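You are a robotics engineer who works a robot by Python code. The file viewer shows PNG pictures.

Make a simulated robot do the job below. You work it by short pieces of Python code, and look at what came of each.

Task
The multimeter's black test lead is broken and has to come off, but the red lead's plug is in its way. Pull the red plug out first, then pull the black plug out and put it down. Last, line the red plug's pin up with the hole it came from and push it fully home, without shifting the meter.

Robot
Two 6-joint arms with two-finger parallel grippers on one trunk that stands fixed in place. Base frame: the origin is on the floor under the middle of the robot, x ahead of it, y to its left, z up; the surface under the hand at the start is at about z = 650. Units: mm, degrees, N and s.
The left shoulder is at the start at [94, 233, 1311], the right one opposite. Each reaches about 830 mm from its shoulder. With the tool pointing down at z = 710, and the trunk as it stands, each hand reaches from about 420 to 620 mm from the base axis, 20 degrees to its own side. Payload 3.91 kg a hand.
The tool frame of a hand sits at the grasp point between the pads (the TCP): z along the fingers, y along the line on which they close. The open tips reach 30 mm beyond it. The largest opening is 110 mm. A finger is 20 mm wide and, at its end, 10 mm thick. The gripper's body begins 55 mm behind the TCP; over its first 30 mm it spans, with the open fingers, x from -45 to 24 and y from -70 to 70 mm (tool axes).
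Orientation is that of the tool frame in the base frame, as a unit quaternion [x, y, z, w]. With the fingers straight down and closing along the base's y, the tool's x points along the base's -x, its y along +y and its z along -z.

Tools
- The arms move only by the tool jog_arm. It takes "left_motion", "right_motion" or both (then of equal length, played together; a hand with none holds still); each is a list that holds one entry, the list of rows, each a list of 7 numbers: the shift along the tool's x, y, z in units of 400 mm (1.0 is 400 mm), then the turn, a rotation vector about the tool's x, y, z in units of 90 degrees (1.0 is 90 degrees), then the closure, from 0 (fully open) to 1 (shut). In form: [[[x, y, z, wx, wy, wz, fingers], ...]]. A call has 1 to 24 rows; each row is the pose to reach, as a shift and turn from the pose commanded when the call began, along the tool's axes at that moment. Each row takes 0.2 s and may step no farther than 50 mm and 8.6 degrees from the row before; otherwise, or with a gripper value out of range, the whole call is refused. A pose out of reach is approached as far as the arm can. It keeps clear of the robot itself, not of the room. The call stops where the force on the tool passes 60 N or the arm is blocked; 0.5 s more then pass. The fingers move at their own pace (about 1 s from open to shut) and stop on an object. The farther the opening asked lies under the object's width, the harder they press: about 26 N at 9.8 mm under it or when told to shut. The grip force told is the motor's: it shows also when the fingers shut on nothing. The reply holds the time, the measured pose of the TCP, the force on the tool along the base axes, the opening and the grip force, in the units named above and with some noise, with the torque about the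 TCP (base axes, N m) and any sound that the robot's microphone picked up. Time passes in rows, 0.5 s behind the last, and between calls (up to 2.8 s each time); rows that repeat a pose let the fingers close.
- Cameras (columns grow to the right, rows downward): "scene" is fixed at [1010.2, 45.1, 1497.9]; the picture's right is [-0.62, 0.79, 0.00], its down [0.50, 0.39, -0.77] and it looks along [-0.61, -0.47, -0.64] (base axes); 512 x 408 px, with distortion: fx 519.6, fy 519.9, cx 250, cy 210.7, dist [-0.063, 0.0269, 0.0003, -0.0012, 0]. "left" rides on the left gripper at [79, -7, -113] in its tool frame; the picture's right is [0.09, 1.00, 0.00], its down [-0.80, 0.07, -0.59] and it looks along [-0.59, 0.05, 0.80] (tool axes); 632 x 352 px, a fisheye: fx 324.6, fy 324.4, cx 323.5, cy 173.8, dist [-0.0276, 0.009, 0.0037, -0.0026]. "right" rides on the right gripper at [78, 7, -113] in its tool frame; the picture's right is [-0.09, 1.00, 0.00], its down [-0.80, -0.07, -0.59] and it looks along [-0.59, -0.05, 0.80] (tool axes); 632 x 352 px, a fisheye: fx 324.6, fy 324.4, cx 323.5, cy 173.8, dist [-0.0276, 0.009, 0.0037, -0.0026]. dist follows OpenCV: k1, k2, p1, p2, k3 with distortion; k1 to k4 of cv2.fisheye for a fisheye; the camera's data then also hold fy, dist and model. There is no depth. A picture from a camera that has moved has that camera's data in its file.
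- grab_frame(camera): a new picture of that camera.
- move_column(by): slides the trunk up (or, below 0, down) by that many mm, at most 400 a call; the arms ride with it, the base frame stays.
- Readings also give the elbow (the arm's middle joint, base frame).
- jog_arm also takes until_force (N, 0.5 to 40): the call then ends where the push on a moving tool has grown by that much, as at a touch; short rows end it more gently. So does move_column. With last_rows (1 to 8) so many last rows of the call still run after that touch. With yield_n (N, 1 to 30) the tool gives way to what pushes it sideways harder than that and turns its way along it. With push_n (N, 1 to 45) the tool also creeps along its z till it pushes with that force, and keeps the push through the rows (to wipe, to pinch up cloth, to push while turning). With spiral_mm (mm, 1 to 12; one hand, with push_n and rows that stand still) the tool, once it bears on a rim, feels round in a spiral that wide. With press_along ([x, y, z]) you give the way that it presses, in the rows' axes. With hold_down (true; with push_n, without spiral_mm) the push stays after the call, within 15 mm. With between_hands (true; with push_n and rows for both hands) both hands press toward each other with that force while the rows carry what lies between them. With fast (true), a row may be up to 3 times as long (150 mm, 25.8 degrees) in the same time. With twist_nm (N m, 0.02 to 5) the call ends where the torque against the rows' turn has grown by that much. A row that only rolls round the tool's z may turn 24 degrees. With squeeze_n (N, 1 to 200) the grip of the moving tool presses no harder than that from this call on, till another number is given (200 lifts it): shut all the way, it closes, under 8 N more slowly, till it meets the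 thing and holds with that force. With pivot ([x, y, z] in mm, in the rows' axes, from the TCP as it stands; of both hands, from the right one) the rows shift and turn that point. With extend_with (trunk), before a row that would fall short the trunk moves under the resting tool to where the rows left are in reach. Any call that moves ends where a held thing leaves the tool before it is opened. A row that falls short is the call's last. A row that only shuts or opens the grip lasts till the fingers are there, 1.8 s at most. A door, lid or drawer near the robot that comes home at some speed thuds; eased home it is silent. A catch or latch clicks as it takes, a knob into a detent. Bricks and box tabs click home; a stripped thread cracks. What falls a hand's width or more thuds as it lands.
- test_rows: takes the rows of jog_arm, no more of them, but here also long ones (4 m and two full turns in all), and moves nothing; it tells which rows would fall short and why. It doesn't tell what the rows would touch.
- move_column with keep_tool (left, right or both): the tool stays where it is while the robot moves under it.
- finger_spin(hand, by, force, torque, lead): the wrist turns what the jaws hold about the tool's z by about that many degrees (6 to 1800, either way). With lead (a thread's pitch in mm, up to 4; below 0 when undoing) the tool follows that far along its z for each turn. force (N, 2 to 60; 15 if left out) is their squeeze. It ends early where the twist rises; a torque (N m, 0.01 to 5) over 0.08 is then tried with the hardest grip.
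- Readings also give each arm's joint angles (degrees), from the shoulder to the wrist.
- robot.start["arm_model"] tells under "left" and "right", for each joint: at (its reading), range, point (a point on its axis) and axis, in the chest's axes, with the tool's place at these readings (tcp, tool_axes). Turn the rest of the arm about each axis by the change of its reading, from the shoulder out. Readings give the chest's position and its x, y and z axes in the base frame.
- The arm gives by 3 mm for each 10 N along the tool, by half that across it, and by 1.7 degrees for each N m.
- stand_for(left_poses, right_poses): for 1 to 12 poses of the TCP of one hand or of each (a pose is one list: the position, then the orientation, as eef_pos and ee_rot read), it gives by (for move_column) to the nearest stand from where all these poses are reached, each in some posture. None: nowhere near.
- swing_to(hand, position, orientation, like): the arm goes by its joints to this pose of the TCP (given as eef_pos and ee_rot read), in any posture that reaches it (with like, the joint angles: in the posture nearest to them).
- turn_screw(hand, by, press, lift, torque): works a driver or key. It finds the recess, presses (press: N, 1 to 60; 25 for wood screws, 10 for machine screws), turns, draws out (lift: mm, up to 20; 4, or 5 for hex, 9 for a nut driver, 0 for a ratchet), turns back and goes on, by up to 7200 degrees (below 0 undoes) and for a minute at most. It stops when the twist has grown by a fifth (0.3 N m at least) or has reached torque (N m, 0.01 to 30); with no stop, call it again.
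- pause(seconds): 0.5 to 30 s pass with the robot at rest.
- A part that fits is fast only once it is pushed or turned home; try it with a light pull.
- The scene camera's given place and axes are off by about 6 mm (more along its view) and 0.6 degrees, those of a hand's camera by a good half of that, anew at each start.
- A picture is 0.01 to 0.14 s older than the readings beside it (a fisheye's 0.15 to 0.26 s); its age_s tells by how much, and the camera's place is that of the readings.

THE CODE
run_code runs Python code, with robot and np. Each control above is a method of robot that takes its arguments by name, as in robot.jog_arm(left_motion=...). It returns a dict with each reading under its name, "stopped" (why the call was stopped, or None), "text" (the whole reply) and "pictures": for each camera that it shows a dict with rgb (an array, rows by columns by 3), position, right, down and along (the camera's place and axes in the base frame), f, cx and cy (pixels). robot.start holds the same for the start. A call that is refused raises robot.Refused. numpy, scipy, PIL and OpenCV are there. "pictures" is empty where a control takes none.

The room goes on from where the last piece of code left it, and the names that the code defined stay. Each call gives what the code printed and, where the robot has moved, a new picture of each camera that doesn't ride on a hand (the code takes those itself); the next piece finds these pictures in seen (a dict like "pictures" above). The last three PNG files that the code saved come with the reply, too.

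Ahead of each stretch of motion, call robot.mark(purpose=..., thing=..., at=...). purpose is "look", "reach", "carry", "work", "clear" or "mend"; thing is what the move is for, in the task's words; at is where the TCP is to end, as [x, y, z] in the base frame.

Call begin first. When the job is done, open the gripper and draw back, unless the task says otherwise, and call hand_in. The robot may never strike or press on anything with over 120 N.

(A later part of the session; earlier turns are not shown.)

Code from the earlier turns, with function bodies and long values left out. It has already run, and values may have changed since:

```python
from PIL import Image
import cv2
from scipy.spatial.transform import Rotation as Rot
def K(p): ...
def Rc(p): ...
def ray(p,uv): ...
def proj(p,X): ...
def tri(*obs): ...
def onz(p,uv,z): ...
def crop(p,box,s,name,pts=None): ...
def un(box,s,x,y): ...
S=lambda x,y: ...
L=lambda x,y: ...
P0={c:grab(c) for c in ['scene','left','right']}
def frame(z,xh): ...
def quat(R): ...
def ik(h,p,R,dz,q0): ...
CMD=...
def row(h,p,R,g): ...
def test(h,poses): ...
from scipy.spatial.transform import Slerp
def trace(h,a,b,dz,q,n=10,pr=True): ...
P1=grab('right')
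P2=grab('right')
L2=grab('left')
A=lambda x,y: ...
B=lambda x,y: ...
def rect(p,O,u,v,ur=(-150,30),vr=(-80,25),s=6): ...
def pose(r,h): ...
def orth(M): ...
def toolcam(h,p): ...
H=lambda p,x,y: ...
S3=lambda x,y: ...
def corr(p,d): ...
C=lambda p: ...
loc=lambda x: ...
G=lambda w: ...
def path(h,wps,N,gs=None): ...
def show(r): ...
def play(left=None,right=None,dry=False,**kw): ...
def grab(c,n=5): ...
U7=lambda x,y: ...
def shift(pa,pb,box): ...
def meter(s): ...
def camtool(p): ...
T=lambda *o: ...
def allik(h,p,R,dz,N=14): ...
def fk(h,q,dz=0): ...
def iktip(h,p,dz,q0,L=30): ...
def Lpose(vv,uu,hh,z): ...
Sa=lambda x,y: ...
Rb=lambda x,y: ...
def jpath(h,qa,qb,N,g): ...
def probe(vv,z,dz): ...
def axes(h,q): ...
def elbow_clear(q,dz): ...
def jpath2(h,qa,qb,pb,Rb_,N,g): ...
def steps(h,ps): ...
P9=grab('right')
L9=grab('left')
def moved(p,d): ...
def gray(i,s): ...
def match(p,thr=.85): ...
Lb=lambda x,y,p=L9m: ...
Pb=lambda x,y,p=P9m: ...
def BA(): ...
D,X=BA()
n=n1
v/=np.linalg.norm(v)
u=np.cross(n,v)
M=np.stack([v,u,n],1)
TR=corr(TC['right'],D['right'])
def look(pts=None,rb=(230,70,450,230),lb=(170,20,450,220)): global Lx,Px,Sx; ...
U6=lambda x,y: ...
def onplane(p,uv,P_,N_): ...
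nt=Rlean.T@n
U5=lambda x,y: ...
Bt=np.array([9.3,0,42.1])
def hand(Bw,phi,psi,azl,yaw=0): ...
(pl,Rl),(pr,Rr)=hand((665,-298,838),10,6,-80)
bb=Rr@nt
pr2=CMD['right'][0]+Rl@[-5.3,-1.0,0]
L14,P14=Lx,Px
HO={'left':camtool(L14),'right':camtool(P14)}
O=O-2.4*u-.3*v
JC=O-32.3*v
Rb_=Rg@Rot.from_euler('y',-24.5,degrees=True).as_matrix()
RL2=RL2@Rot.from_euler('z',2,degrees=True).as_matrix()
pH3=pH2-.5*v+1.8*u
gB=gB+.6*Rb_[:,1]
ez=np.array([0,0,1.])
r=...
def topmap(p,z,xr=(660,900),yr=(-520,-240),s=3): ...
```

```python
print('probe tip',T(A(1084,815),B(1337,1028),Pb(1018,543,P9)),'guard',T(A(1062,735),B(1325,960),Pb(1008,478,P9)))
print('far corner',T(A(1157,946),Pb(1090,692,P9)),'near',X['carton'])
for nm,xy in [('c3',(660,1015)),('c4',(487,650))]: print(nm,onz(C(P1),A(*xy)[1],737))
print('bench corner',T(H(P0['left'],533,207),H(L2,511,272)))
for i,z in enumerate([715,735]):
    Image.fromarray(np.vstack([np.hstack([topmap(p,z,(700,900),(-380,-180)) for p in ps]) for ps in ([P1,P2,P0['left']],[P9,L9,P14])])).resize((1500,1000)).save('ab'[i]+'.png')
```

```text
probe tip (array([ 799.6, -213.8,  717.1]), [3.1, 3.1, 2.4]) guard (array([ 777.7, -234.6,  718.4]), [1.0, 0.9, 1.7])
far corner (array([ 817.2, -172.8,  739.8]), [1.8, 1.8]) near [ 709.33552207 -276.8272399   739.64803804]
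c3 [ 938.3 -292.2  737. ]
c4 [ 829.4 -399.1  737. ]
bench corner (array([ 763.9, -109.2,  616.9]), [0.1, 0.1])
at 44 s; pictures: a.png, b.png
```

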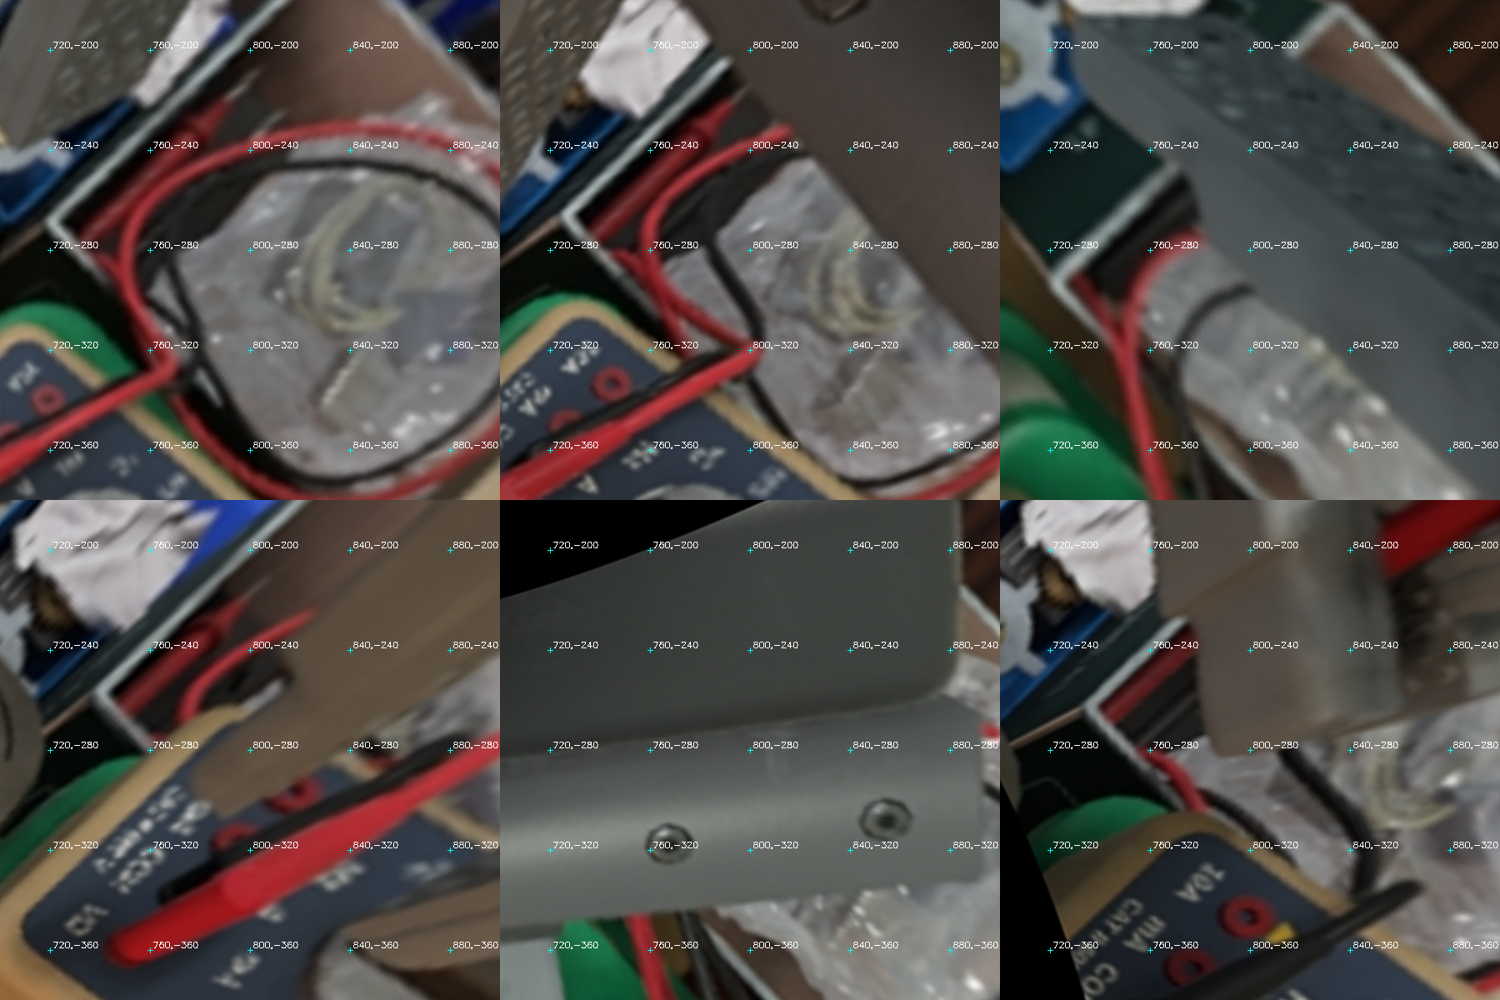

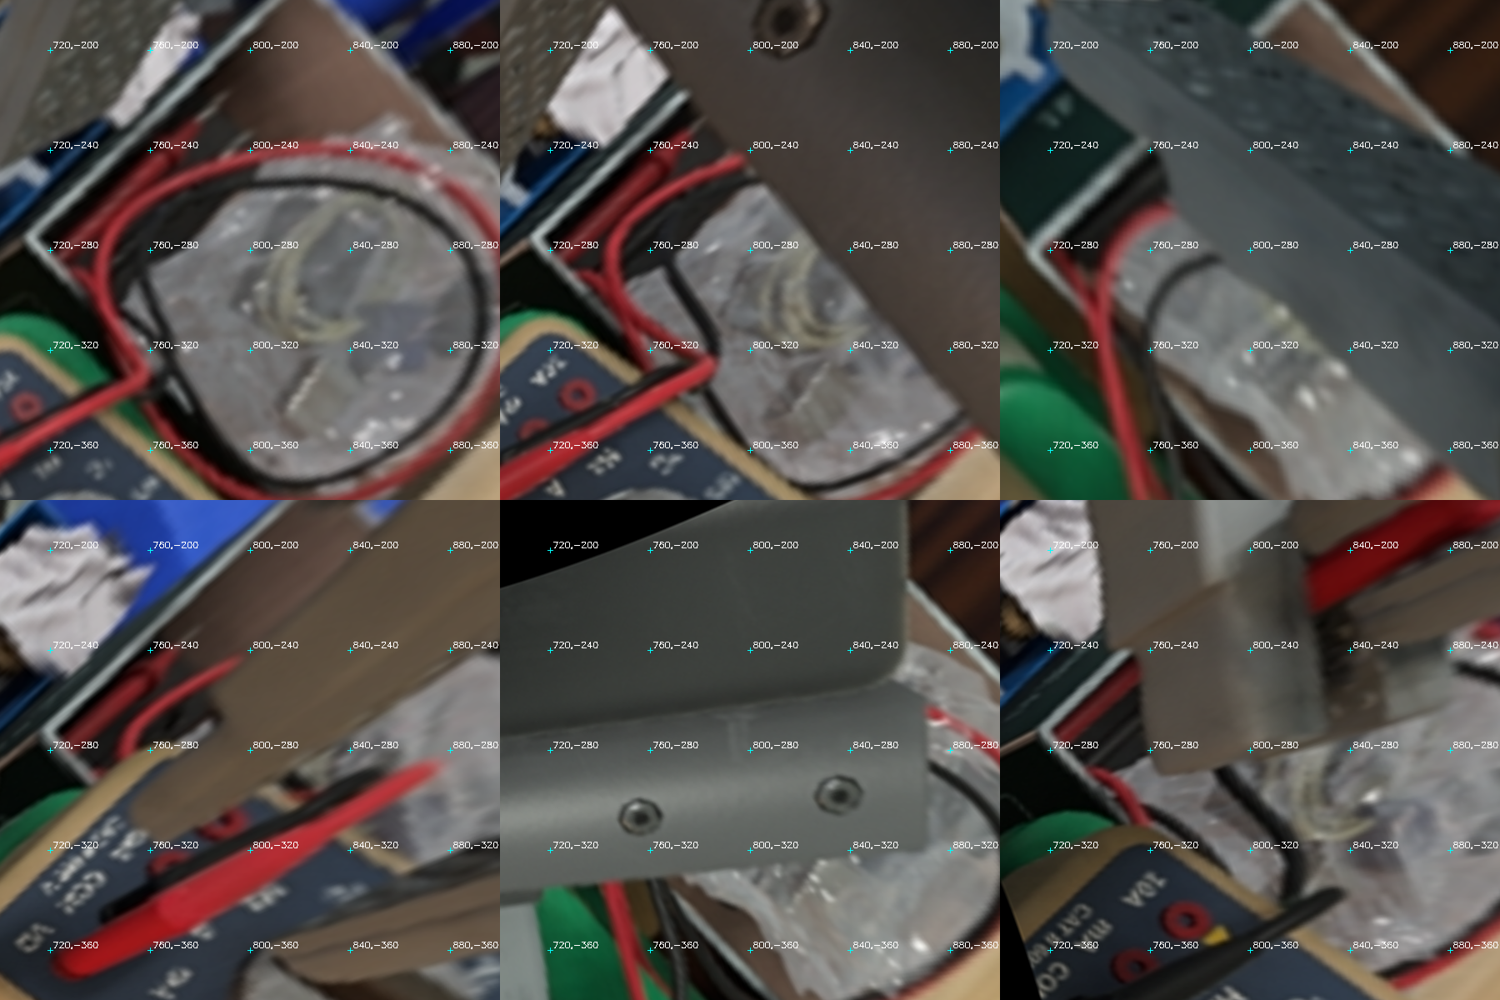

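```python
qL=np.array(r['left_joint angles']);qR=np.array(r['right_joint angles']);CH=np.array(r['chest position'])
Pt=Rb_.T@(JC-10.7*n-gB);Pt[1]=0;print(Pt)
az=np.radians(22);lam=np.radians(22);dh=np.array([np.cos(az),np.sin(az),0])
Rp=frame(dh*np.sin(lam)-ez*np.cos(lam),-dh)
spot=np.array([785,-280,0.])
sl=Slerp([0,1],Rot.from_matrix([Rb_,Rp]));R1=sl(.1).as_matrix();R2=sl(.55).as_matrix()
rp=[(gB+d*n,Rb_,1.) for d in (10,13.5,17.5,22)]
keep=CMD['right'];CMD['right']=list(rp[-1])
rp+=path('right',[(O-14*v-6*u+24*n-R1@Pt,R1),(np.array([735,-315,822.])-R2@Pt,R2),(spot+758*ez-Rp@Pt,Rp)],12);CMD['right']=keep
waitL=np.array([655,-190,850.])
lp=[(pH3+d*ez,RL2,1.) for d in (-3,2)];keep=CMD['left'];CMD['left']=list(lp[-1])
lp+=path('left',[(pH3+[0,10,12],RL2),(waitL,Rl)],10);lp+=lp[-1:]*4;CMD['left']=keep
print(play(left=lp+lp[-1:],right=rp+[(spot+712*ez-Rp@Pt,Rp,1.)],dry=True),steps('left',lp),steps('right',rp))
def body(p,R):
    pts=[(x,y,z) for x in (-26,26) for y in np.linspace(-72,72,9) for z in (-55,-85,-115)]+[(x,y,z) for x in (60,98) for y in (-25,25) for z in (-100,-140)]+[(x,y,z) for x in (-10,10) for y in (-20,20) for z in (-30,0,30)]+[(-45,y,z) for y in (-20,20) for z in (-55,-100)]
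    return p+np.array(pts)@R.T
q=qR;q2=qL
for (p,R_,_),(p2,R2_,_) in zip(rp+[(spot+712*ez-Rp@Pt,Rp,1.)],lp+lp[-1:]):
    q,e=ik('right',p,R_,0,q);q2,e2=ik('left',p2,R2_,0,q2);b1=body(p,R_);b2=body(p2,R2_)
    l_=(b1-O)@M;dm_=np.linalg.norm(np.maximum(np.maximum(l_-[19,26,0],np.array([-68,-160,-45])-l_),0),axis=1).min()
    print(loc(p+R_@Pt),q[[3,5]],e,q2[[1,3]],e2,'hands',np.linalg.norm(b1[:,None]-b2[None],axis=2).min().round(),'meter',dm_.round())
```

```text
[ 8.52302005  0.         45.56721328]
every row is in reach (np.float64(16.44336339488594), np.float64(1.28051731031347)) (np.float64(21.185245046766255), np.float64(1.810793501540099))
[-32.    1.3  -0.7] [  88.3 -112.5] 0.0 [-21.3  14.6] 0.0 hands 8.0 meter 13.0
[-32.    1.3   2.8] [  88.3 -112.9] 0.0 [-21.2  15.9] 0.0 hands 7.0 meter 16.0
[-32.    1.3   6.8] [  88.3 -113.4] 0.0 [-21.   22.5] 0.0 hands 6.0 meter 20.0
[-32.    1.3  11.3] [  88.2 -113.9] 0.0 [-20.5  28.3] 0.0 hands 13.0 meter 25.0
[-24.6  -2.4  18.7] [  85.9 -114.6] 0.0 [-20.   33.6] 0.0 hands 24.0 meter 32.0
[-14.  -6.  24.] [  82.9 -115. ] 0.0 [-19.3  38.6] 0.0 hands 36.0 meter 37.0
[ 0.8 -8.  22.8] [  79.4 -114.7] 0.0 [-18.4  43.2] 0.0 hands 43.0 meter 36.0
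[19.3 -9.4 20.3] [  75.  -113.8] 0.0 [-17.5  47.5] 0.0 hands 50.0 meter 33.0
[ 39.9 -10.3  16.6] [  70.  -112.3] 0.0 [-16.4  51.3] 0.0 hands 58.0 meter 30.0
[ 59.6 -11.   11.8] [  64.6 -110.3] 0.0 [-15.4  54.5] 0.0 hands 52.0 meter 36.0
[ 76.3 -11.9   5.6] [  59.2 -108. ] 0.0 [-14.4  57. ] 0.0 hands 53.0 meter 47.0
[ 91.2 -11.7  -4.8] [  54.  -105.4] 0.0 [-13.6  58.8] 0.0 hands 47.0 meter 59.0
[104.1 -10.8 -18.1] [  49.1 -102.4] 0.0 [-13.6  58.8] 0.0 hands 34.0 meter 59.0
[114.7  -9.4 -32.2] [ 44.4 -99.5] 0.0 [-13.6  58.8] 0.0 hands 29.0 meter 47.0
[122.8  -8.  -45. ] [ 40.3 -96.8] 0.0 [-13.6  58.8] 0.0 hands 31.0 meter 40.0
[128.4  -6.9 -55.1] [ 36.9 -94.6] 0.0 [-13.6  58.8] 0.0 hands 30.0 meter 37.0
[128.6   3.2 -99.9] [ 38.6 -91.4] 0.0 [-13.6  58.8] 0.0 hands 28.0 meter 5.0
at 44 s; pictures: scene
```

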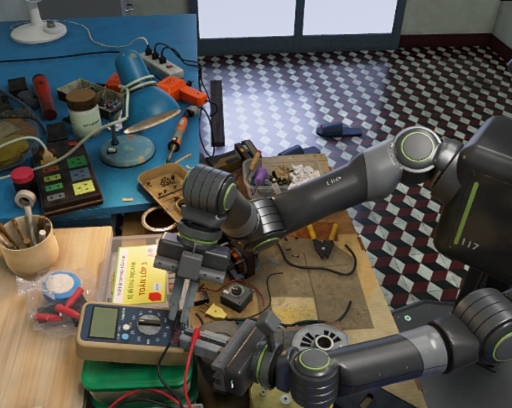

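```python
lam=np.radians(19.5);Rp=frame(dh*np.sin(lam)-ez*np.cos(lam),-dh)
sl=Slerp([0,1],Rot.from_matrix([Rb_,Rp]));R1=Rb_@Rot.from_euler('y',-1,degrees=True).as_matrix();R2=sl(.5).as_matrix()
rp=[(gB+d*n,Rb_,1.) for d in (10,13.5,17.5,22)]
keep=CMD['right'];CMD['right']=list(rp[-1])
rp+=path('right',[(O-14*v-6*u+22*n-R1@Pt,R1),(np.array([735,-315,822.])-R2@Pt,R2),(spot+758*ez-Rp@Pt,Rp)],12);CMD['right']=keep
waitL=np.array([652,-182,850.])
lp=[(pH3+d*ez+[0,y,0],RL2,1.) for d,y in ((-3,0),(2,1))];keep=CMD['left'];CMD['left']=list(lp[-1])
lp+=path('left',[(pH3+[0,12,11],RL2),(waitL,Rl)],10);lp+=lp[-1:]*4;CMD['left']=keep
txt=play(left=lp,right=rp,dry=True);print(txt)
if 'every row' in txt:
    robot.mark(purpose='carry',thing='black plug',at=[float(x) for x in spot+730*ez-Rp@Pt])
    r=play(left=lp,right=rp);look([spot+z*ez for z in (758,735,713)],rb=(130,0,530,240),lb=(0,0,632,260));P16,L16=Px,Lx
```

```text
every row is in reach
stopped None t 48.5
left [651.0, -179.5, 851.3] cmd [ 652. -182.  850.] F [0.6, 0.1, -0.8] T [0.0, 0.02, -0.03] open 7.1 26.5 [58.5, -13.3, 0.0, 62.9, 71.0, -62.0, 114.2]
right [780.0, -284.2, 804.4] cmd [ 778.3 -282.7  803.8] F [-0.6, -1.0, 1.0] T [0.03, -0.06, -0.01] open 7.7 25.4 [80.0, 22.8, 0.0, 31.2, 24.9, -94.3, -22.3]
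["left joints allow a turn about the tool's z of: [280.0, -50.0]", "right joints allow a turn about the tool's z of: [190.0, -150.0]"] [5.2, -2.1, 907.3]
meter px: display (array([-0.64, -0.33]), 0.94) dial (array([13.67,  5.57]), 0.55) motor (array([-1.64,  8.99]), 0.64)
left err(v,u,n) [2.1 3.3 0.3] [ 0.03 -0.01 -0.04]
right err(v,u,n) [ 2.1 -2.4  1.1] [-0.22 -0.16 -0.06]
at 48 s; pictures: scene, a.png, b.png, c.png
```

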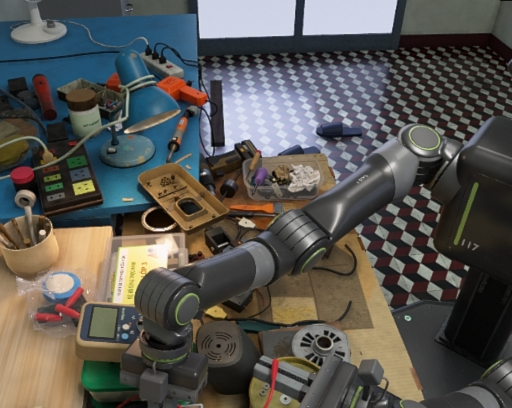

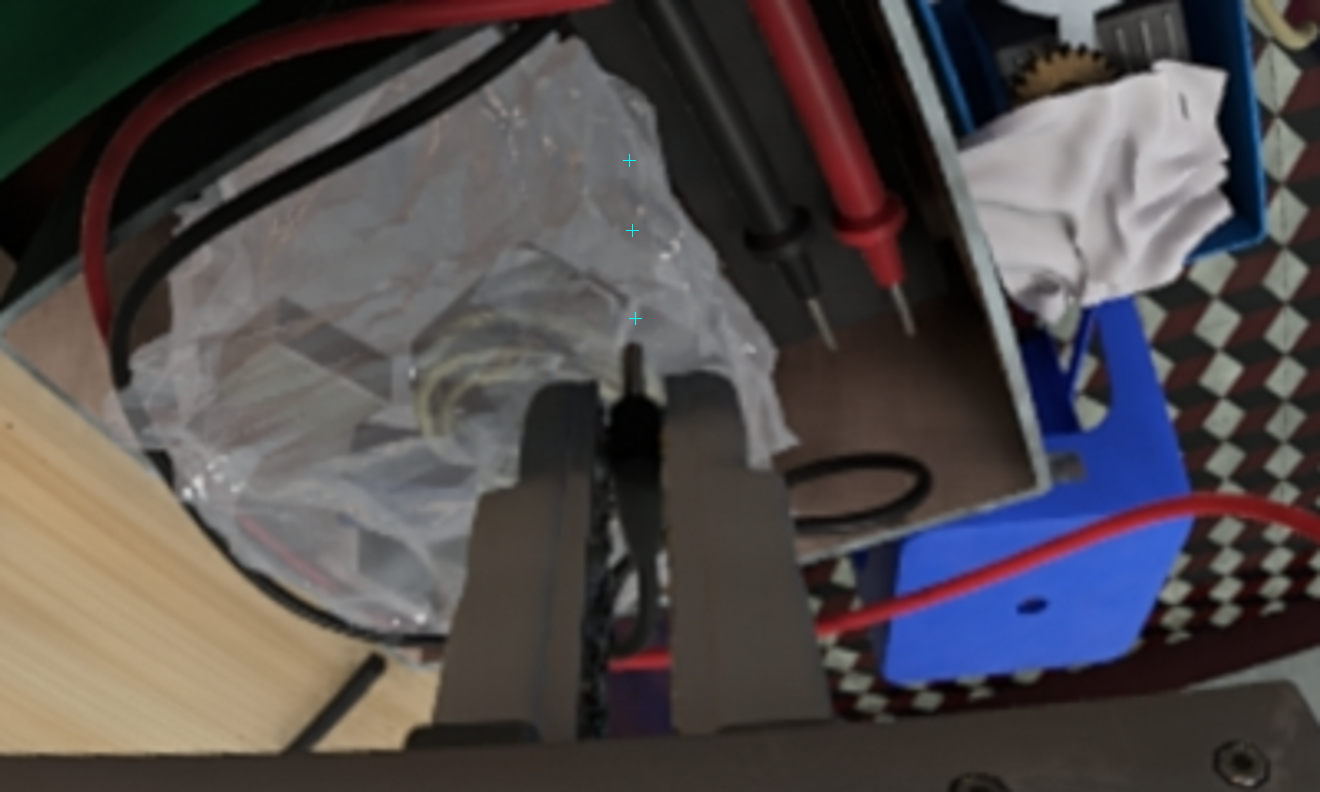

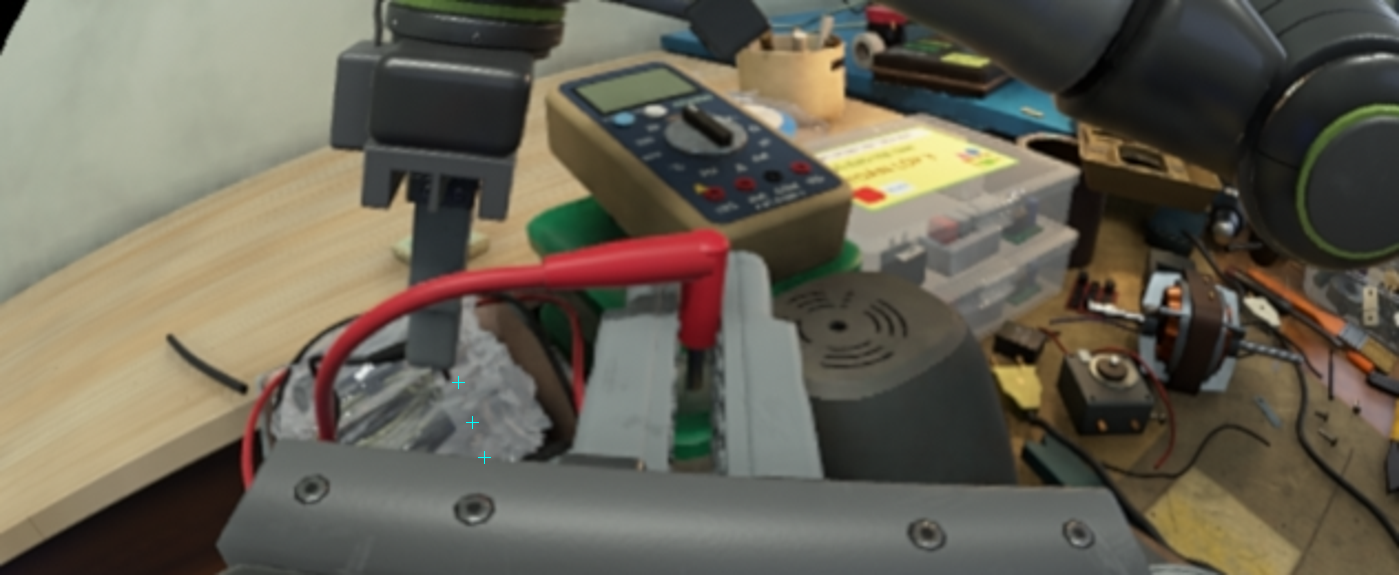

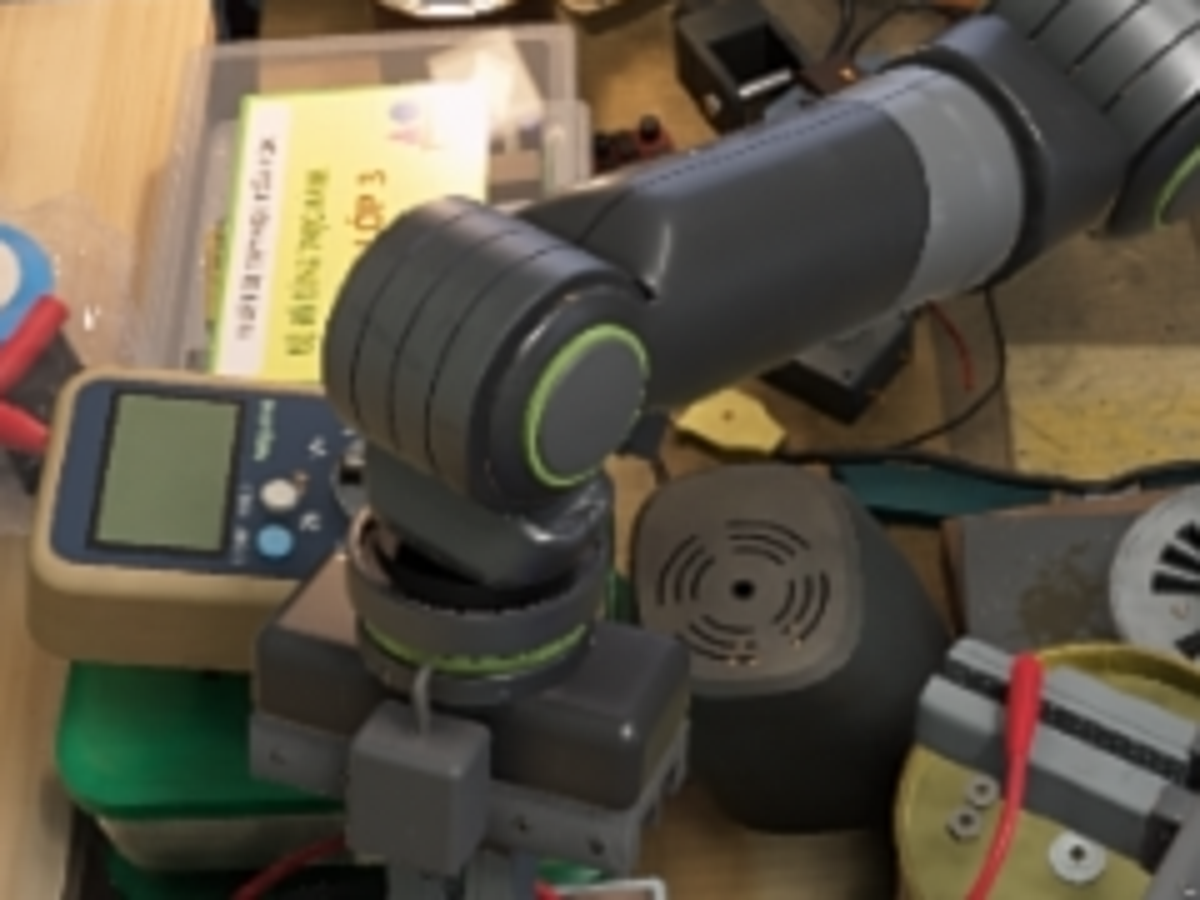

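```python
p0=CMD['right'][0].copy()
r=play(right=[(p0-d*ez,Rp,1.) for d in np.linspace(3.5,45,13)],until_force=2.5)
print('pin tip',pose(r,'right')[0]+Rp@Pt)
look(rb=(130,0,530,240),lb=(0,0,632,260));P17,L17=Px,Lx
```

```text
stopped stopped in row 9 (right hand): the force on the tool changed by as much as was asked; the commanded pose now lies on the row's line, as far along as the tool got t 50.7
left [651.0, -179.4, 851.4] cmd [ 652. -182.  850.] F [0.0, 0.8, 0.2] T [0.02, 0.01, 0.0] open 7.1 26.1 [58.6, -13.3, 0.0, 62.9, 71.1, -62.0, 114.2]
right [779.7, -284.6, 782.7] cmd [ 779.7 -284.6  782.7] F [-0.5, -1.4, 2.3] T [-0.01, -0.04, -0.03] open 7.7 26.2 [77.0, 22.3, 0.0, 33.7, 24.9, -93.3, -21.9]
["right joints allow a turn about the tool's z of: [190.0, -150.0]", "stopped in row 9 (right hand): the force on the tool changed by as much as was asked; the commanded pose now lies on the row's line, as far along as the tool got"] [5.0, -2.2, 907.3]
pin tip [ 786.35393124 -281.91163727  736.90141158]
meter px: display (array([-0.65, -0.34]), 0.95) dial (array([-3.47, -0.95]), 0.46) motor (array([-1.93, 18.37]), 0.63)
left err(v,u,n) [2.2 3.4 0.4] [ 0.02 -0.01 -0.04]
right err(v,u,n) [ 1.7 -0.5  1.4] [-0.02 -0.08  0.02]
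at 51 s; pictures: scene, a.png, b.png, c.png
```

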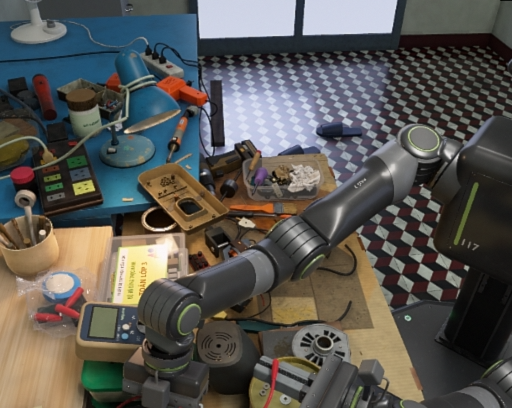

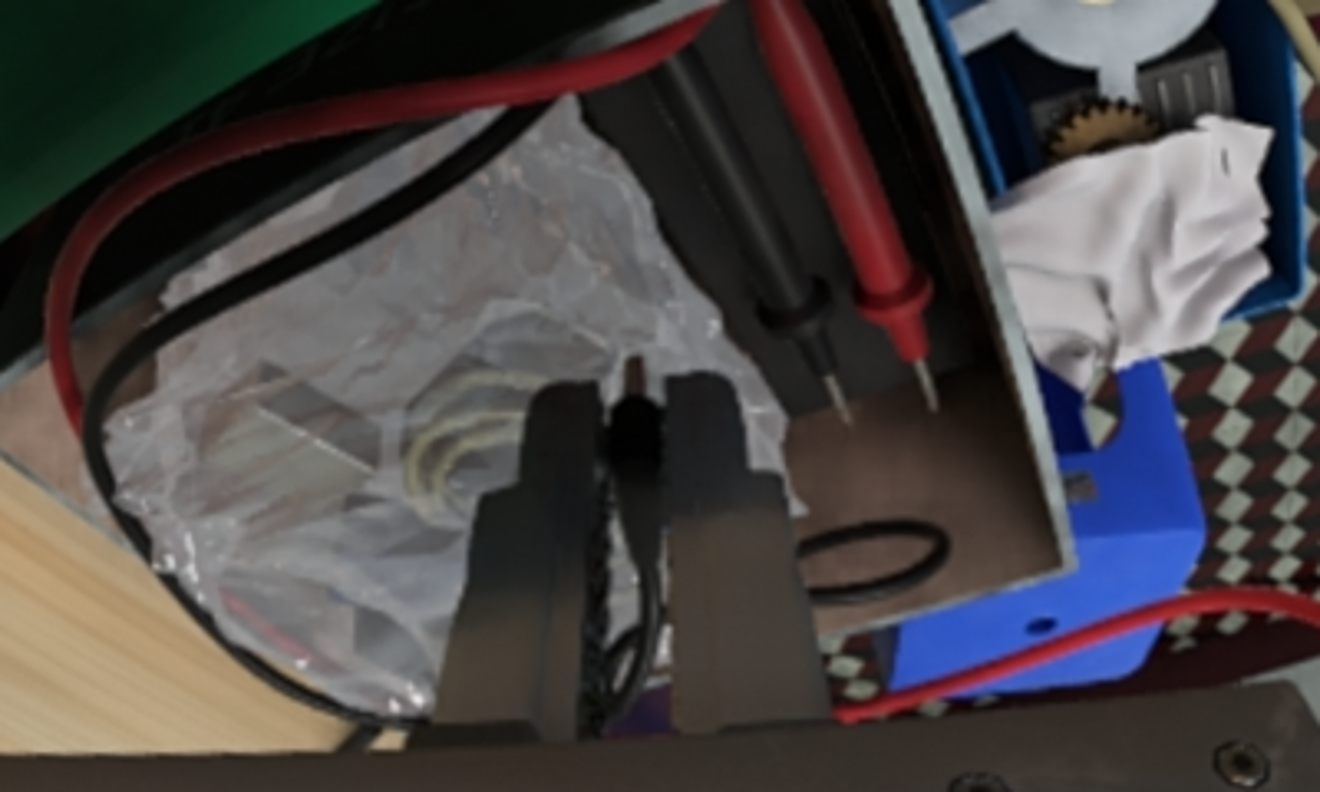

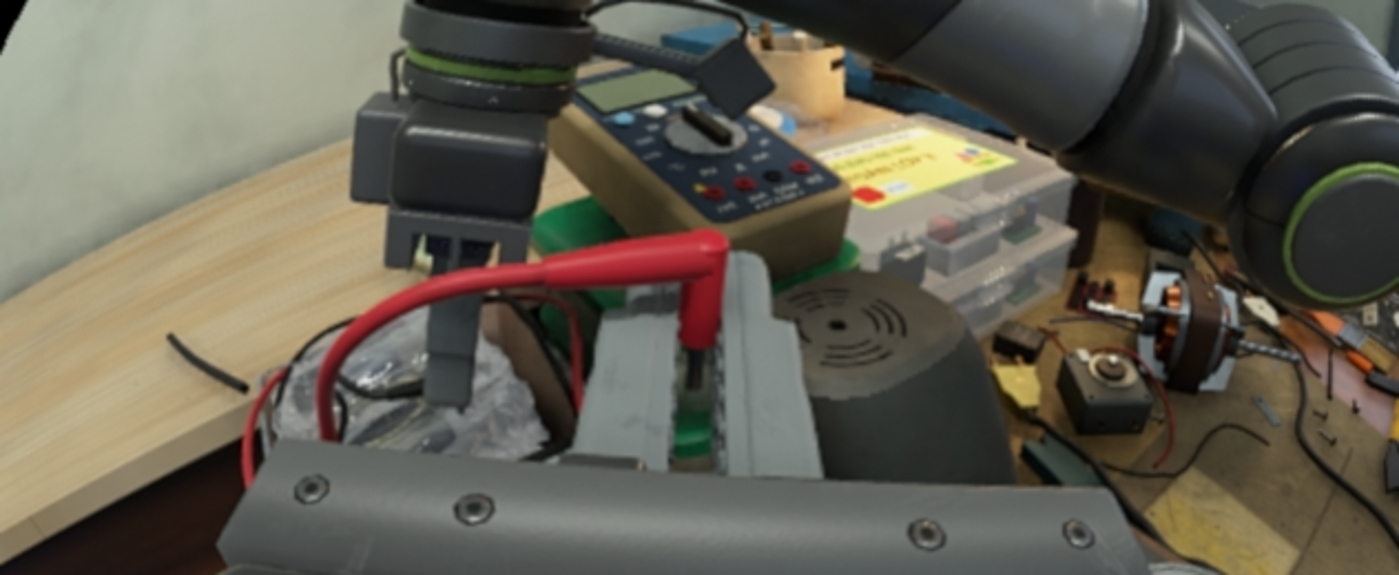

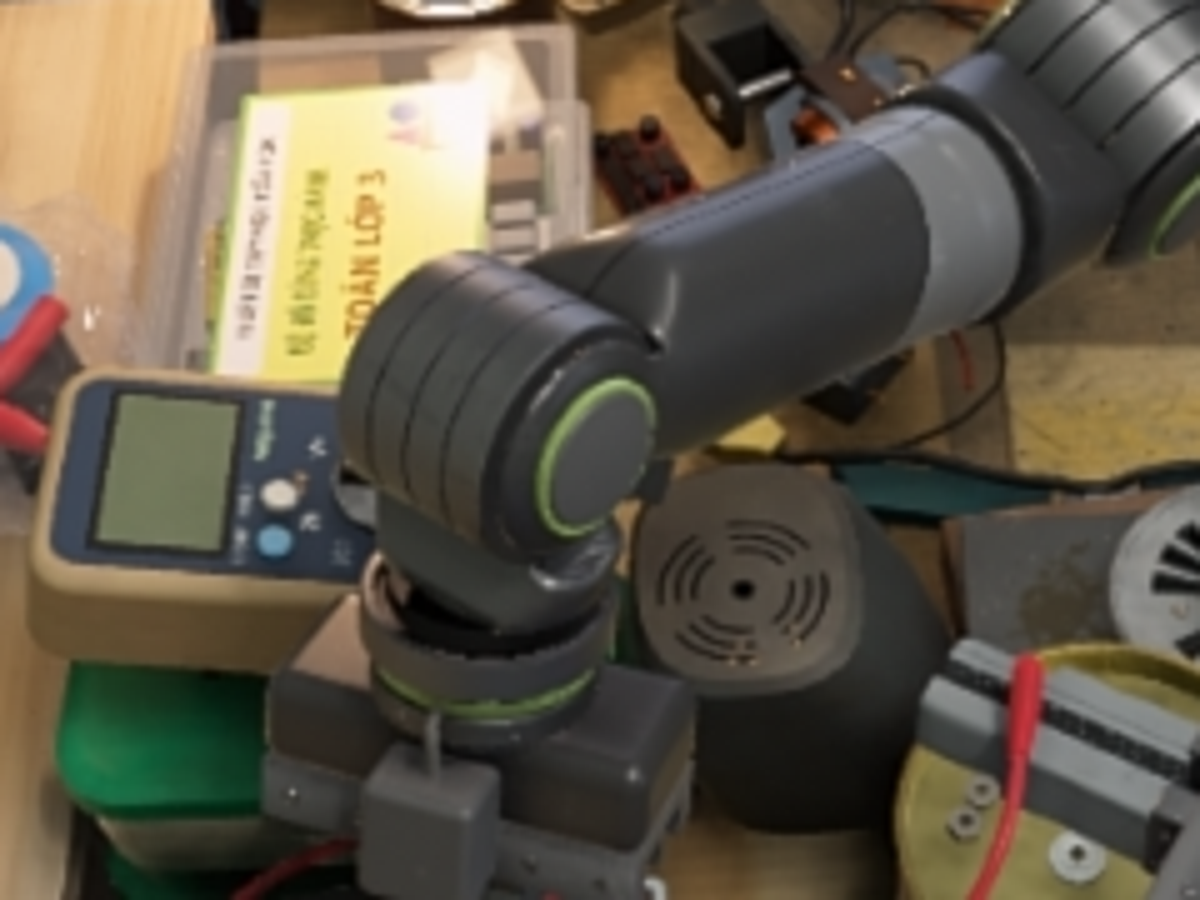

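```python
CMD['right']=[np.array([p0[0],p0[1],782.5]),Rp,1.]
p1=CMD['right'][0].copy()
robot.mark(purpose='clear',thing='black plug',at=[float(x) for x in p1+35*ez-8*dh])
r=play(right=[(p1,Rp,G(24))]*3+path('right',[(p1+35*ez-8*dh,Rp)],4,G(24)))
look(rb=(130,0,530,240),lb=(0,0,632,260));P18,L18=Px,Lx
```

```text
stopped None t 53.5
left [651.1, -179.5, 851.2] cmd [ 652. -182.  850.] F [-0.9, 0.3, 0.2] T [-0.02, -0.03, -0.02] open 7.1 25.6 [58.5, -13.3, 0.0, 63.0, 71.1, -62.0, 114.3]
right [771.4, -286.2, 816.8] cmd [ 770.9 -285.7  817.5] F [-0.2, -0.2, 0.3] T [-0.01, 0.0, 0.0] open 23.6 0.1 [78.5, 23.5, 0.0, 37.2, 25.6, -98.4, -20.8]
["right joints allow a turn about the tool's z of: [190.0, -150.0]"] [5.4, -2.2, 907.3]
meter px: display (array([-0.66, -0.4 ]), 0.92) dial (array([14.69, -6.03]), 0.56) motor (array([-1.83,  4.29]), 0.66)
left err(v,u,n) [2.1 3.3 0.2] [ 0.01 -0.   -0.06]
right err(v,u,n) [ 0.7  1.1 -0.3] [-0.06 -0.19  0.01]
at 53 s; pictures: scene, a.png, b.png, c.png
```

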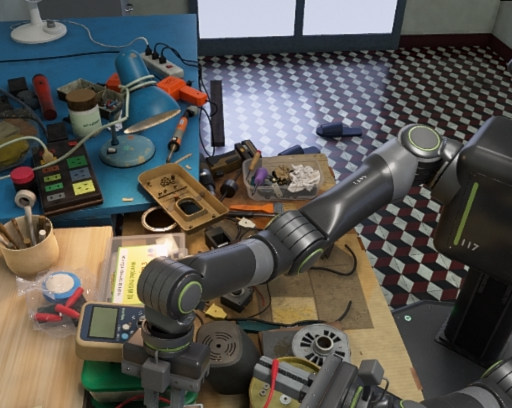

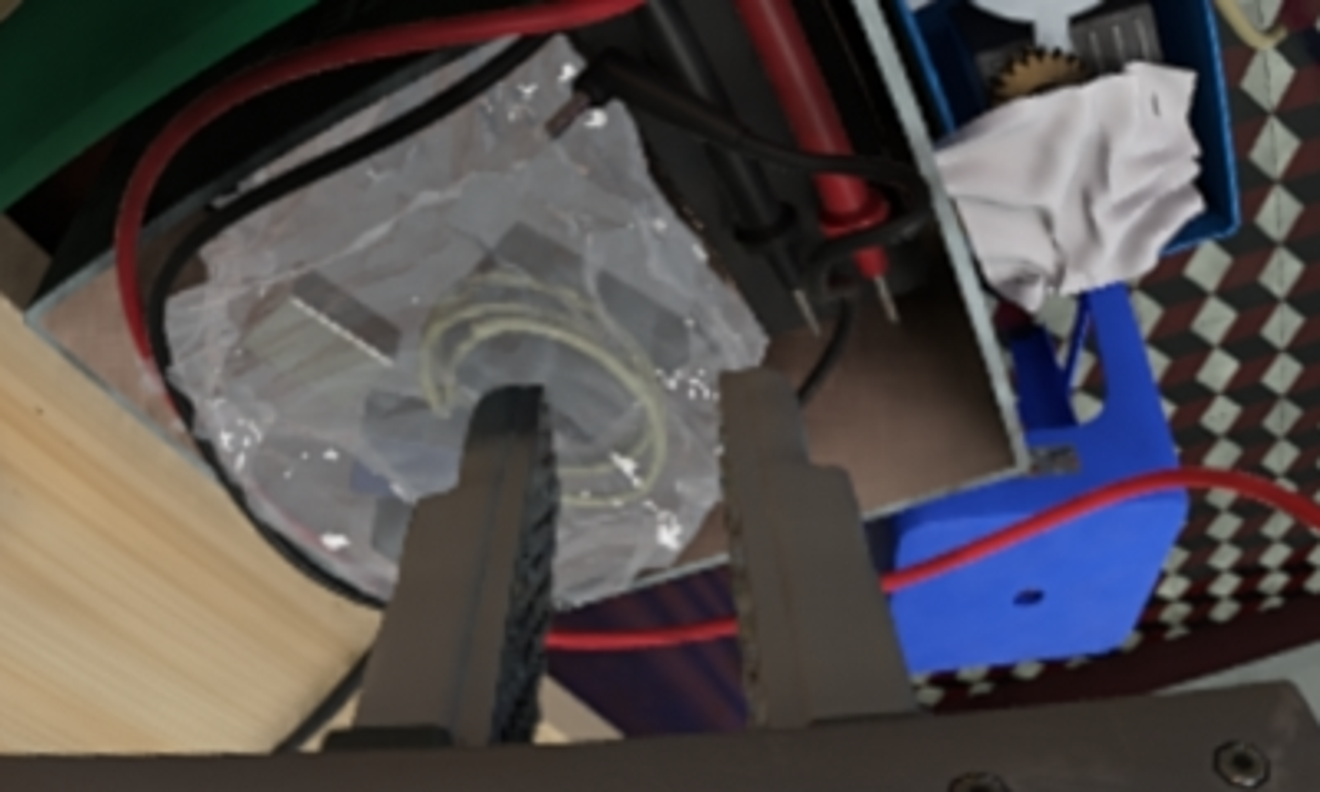

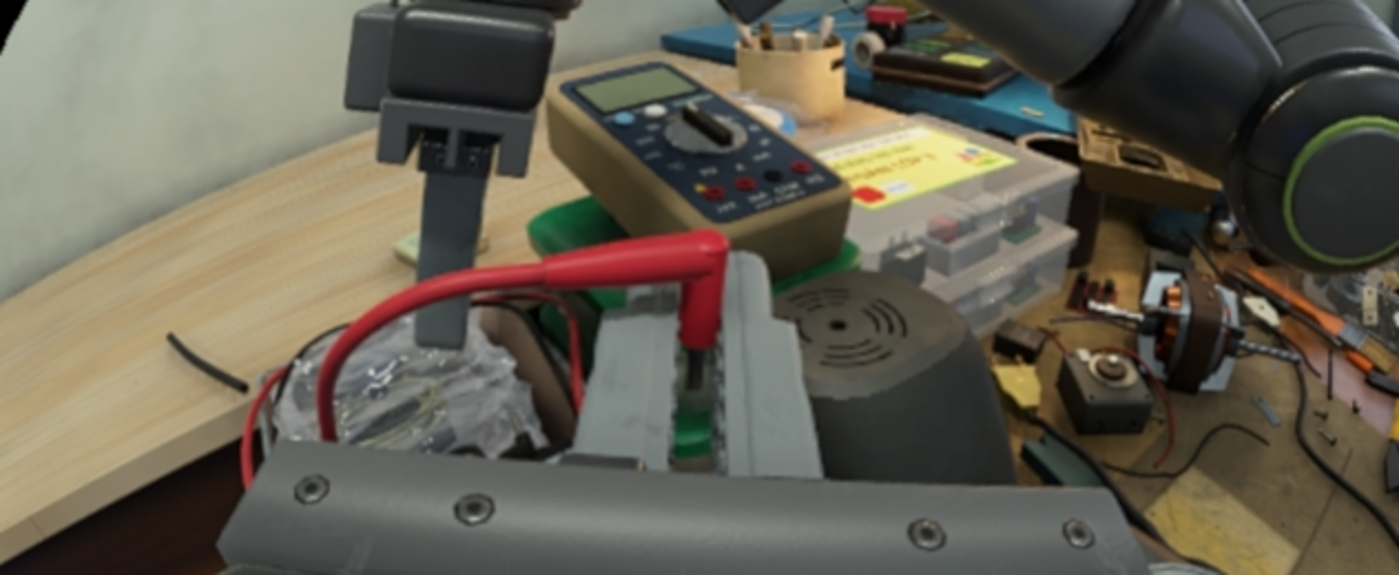

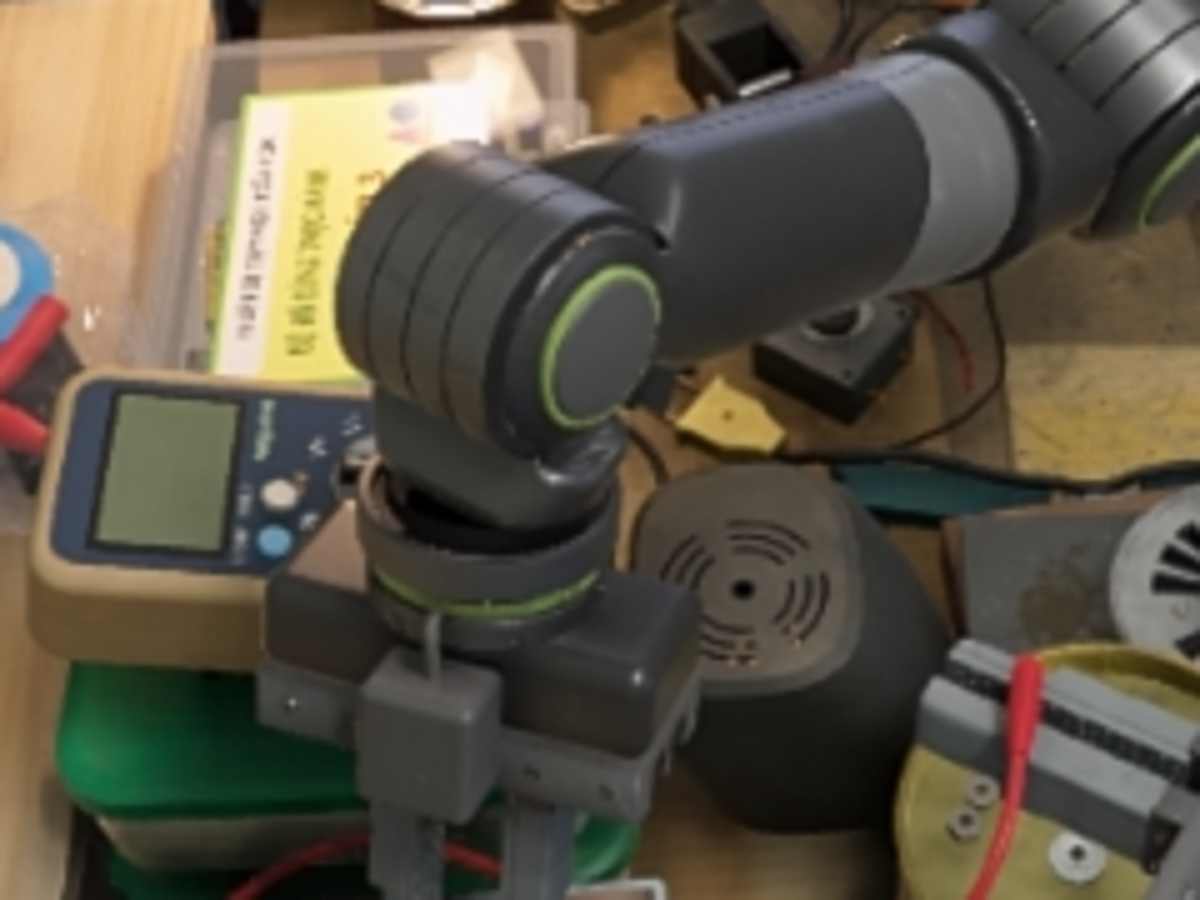

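```python
qL=np.array(r['left_joint angles']);qR=np.array(r['right_joint angles'])
sl=Slerp([0,1],Rot.from_matrix([Rp,Rr]))
rp=path('right',[(np.array([735,-294,870.]),sl(.4).as_matrix()),(pr2+21*bb,Rr)],11,G(20));rp+=rp[-1:]
lp=[tuple(CMD['left'])]*3+path('left',[(pl+[-4,45,1],Rl),(pl,Rl)],9)
txt=play(left=lp,right=rp,dry=True);print(txt,steps('left',lp),steps('right',rp))
q=qR;ok=True
for (p,R_,_),(p2,R2_,_) in zip(rp,lp):
    q,e=ik('right',p,R_,0,q);b1=body(p,R_);b2=body(p2,R2_);plug=p2+np.array([[26,-s,3+.35*s] for s in (0,10,20,30)])@R2_.T
    d1=np.linalg.norm(b1[:,None]-b2[None],axis=2).min();d2=np.linalg.norm(b1[:,None]-plug[None],axis=2).min();ok&=d1>12 and d2>6
    print(q[5],e,d1.round(),d2.round())
if ok and 'every row' in txt:
    robot.mark(purpose='reach',thing='red plug',at=[float(x) for x in pr2])
    r=play(left=lp,right=rp);look(rb=(230,40,450,200))
    tl,Rl_=camtool(Lx);tr,Rr_=camtool(Px)
    print(Rr.T@((HO['right'][0]-HO['left'][0])+21*bb-(tr-tl)))
    print(proj(TR,[Bt+(h_-21)*nt for h_ in (10,23)])*6+3-np.array([230,40])*6)
```

```text
every row is in reach (np.float64(15.819560173257747), np.float64(1.0791687777206255e-14)) (np.float64(16.717783964306317), np.float64(2.0200744954942076))
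-98.9 0.0 38.0 51.0
-101.1 0.0 39.0 50.0
-103.5 0.0 46.0 53.0
-105.8 0.0 52.0 54.0
-107.9 0.0 61.0 57.0
-109.8 0.0 49.0 61.0
-111.4 0.0 29.0 42.0
-112.5 0.0 14.0 21.0
-113.2 0.0 22.0 10.0
-113.5 0.0 27.0 7.0
-113.5 0.0 24.0 16.0
-113.5 0.0 27.0 16.0
stopped None t 56.8
left [663.4, -291.5, 837.6] cmd [ 664.7 -295.   836.6] F [-0.4, 0.4, -0.8] T [-0.03, 0.02, 0.01] open 7.1 26.3 [75.6, -19.6, 0.0, 28.5, 85.1, -47.3, 93.2]
right [649.7, -305.7, 897.6] cmd [ 649.  -305.3  897.8] F [0.2, -0.4, -0.1] T [0.01, 0.0, 0.03] open 20.1 0.1 [62.4, 37.7, 0.0, 87.1, 52.7, -113.7, -8.7]
["left joints allow a turn about the tool's z of: [260.0, -80.0]", "right joints allow a turn about the tool's z of: [180.0, -160.0]"] [4.9, -1.8, 906.5]
meter px: display (array([-0.66, -0.34]), 0.97) dial (array([-0.76, -0.17]), 0.97) motor (array([  9.34, -11.77]), 0.47)
left err(v,u,n) [2.1 3.3 0.5] [ 0.09 -0.17  0.12]
right err(v,u,n) [-0.4 -2.1  0.7] [-0.02 -0.07  0.14]
[-1.71152525  6.6457381   1.45654043]
[[543.2690866  292.79227583]
 [547.54823136 403.28040102]]
at 57 s; pictures: scene, a.png, b.png, c.png
```

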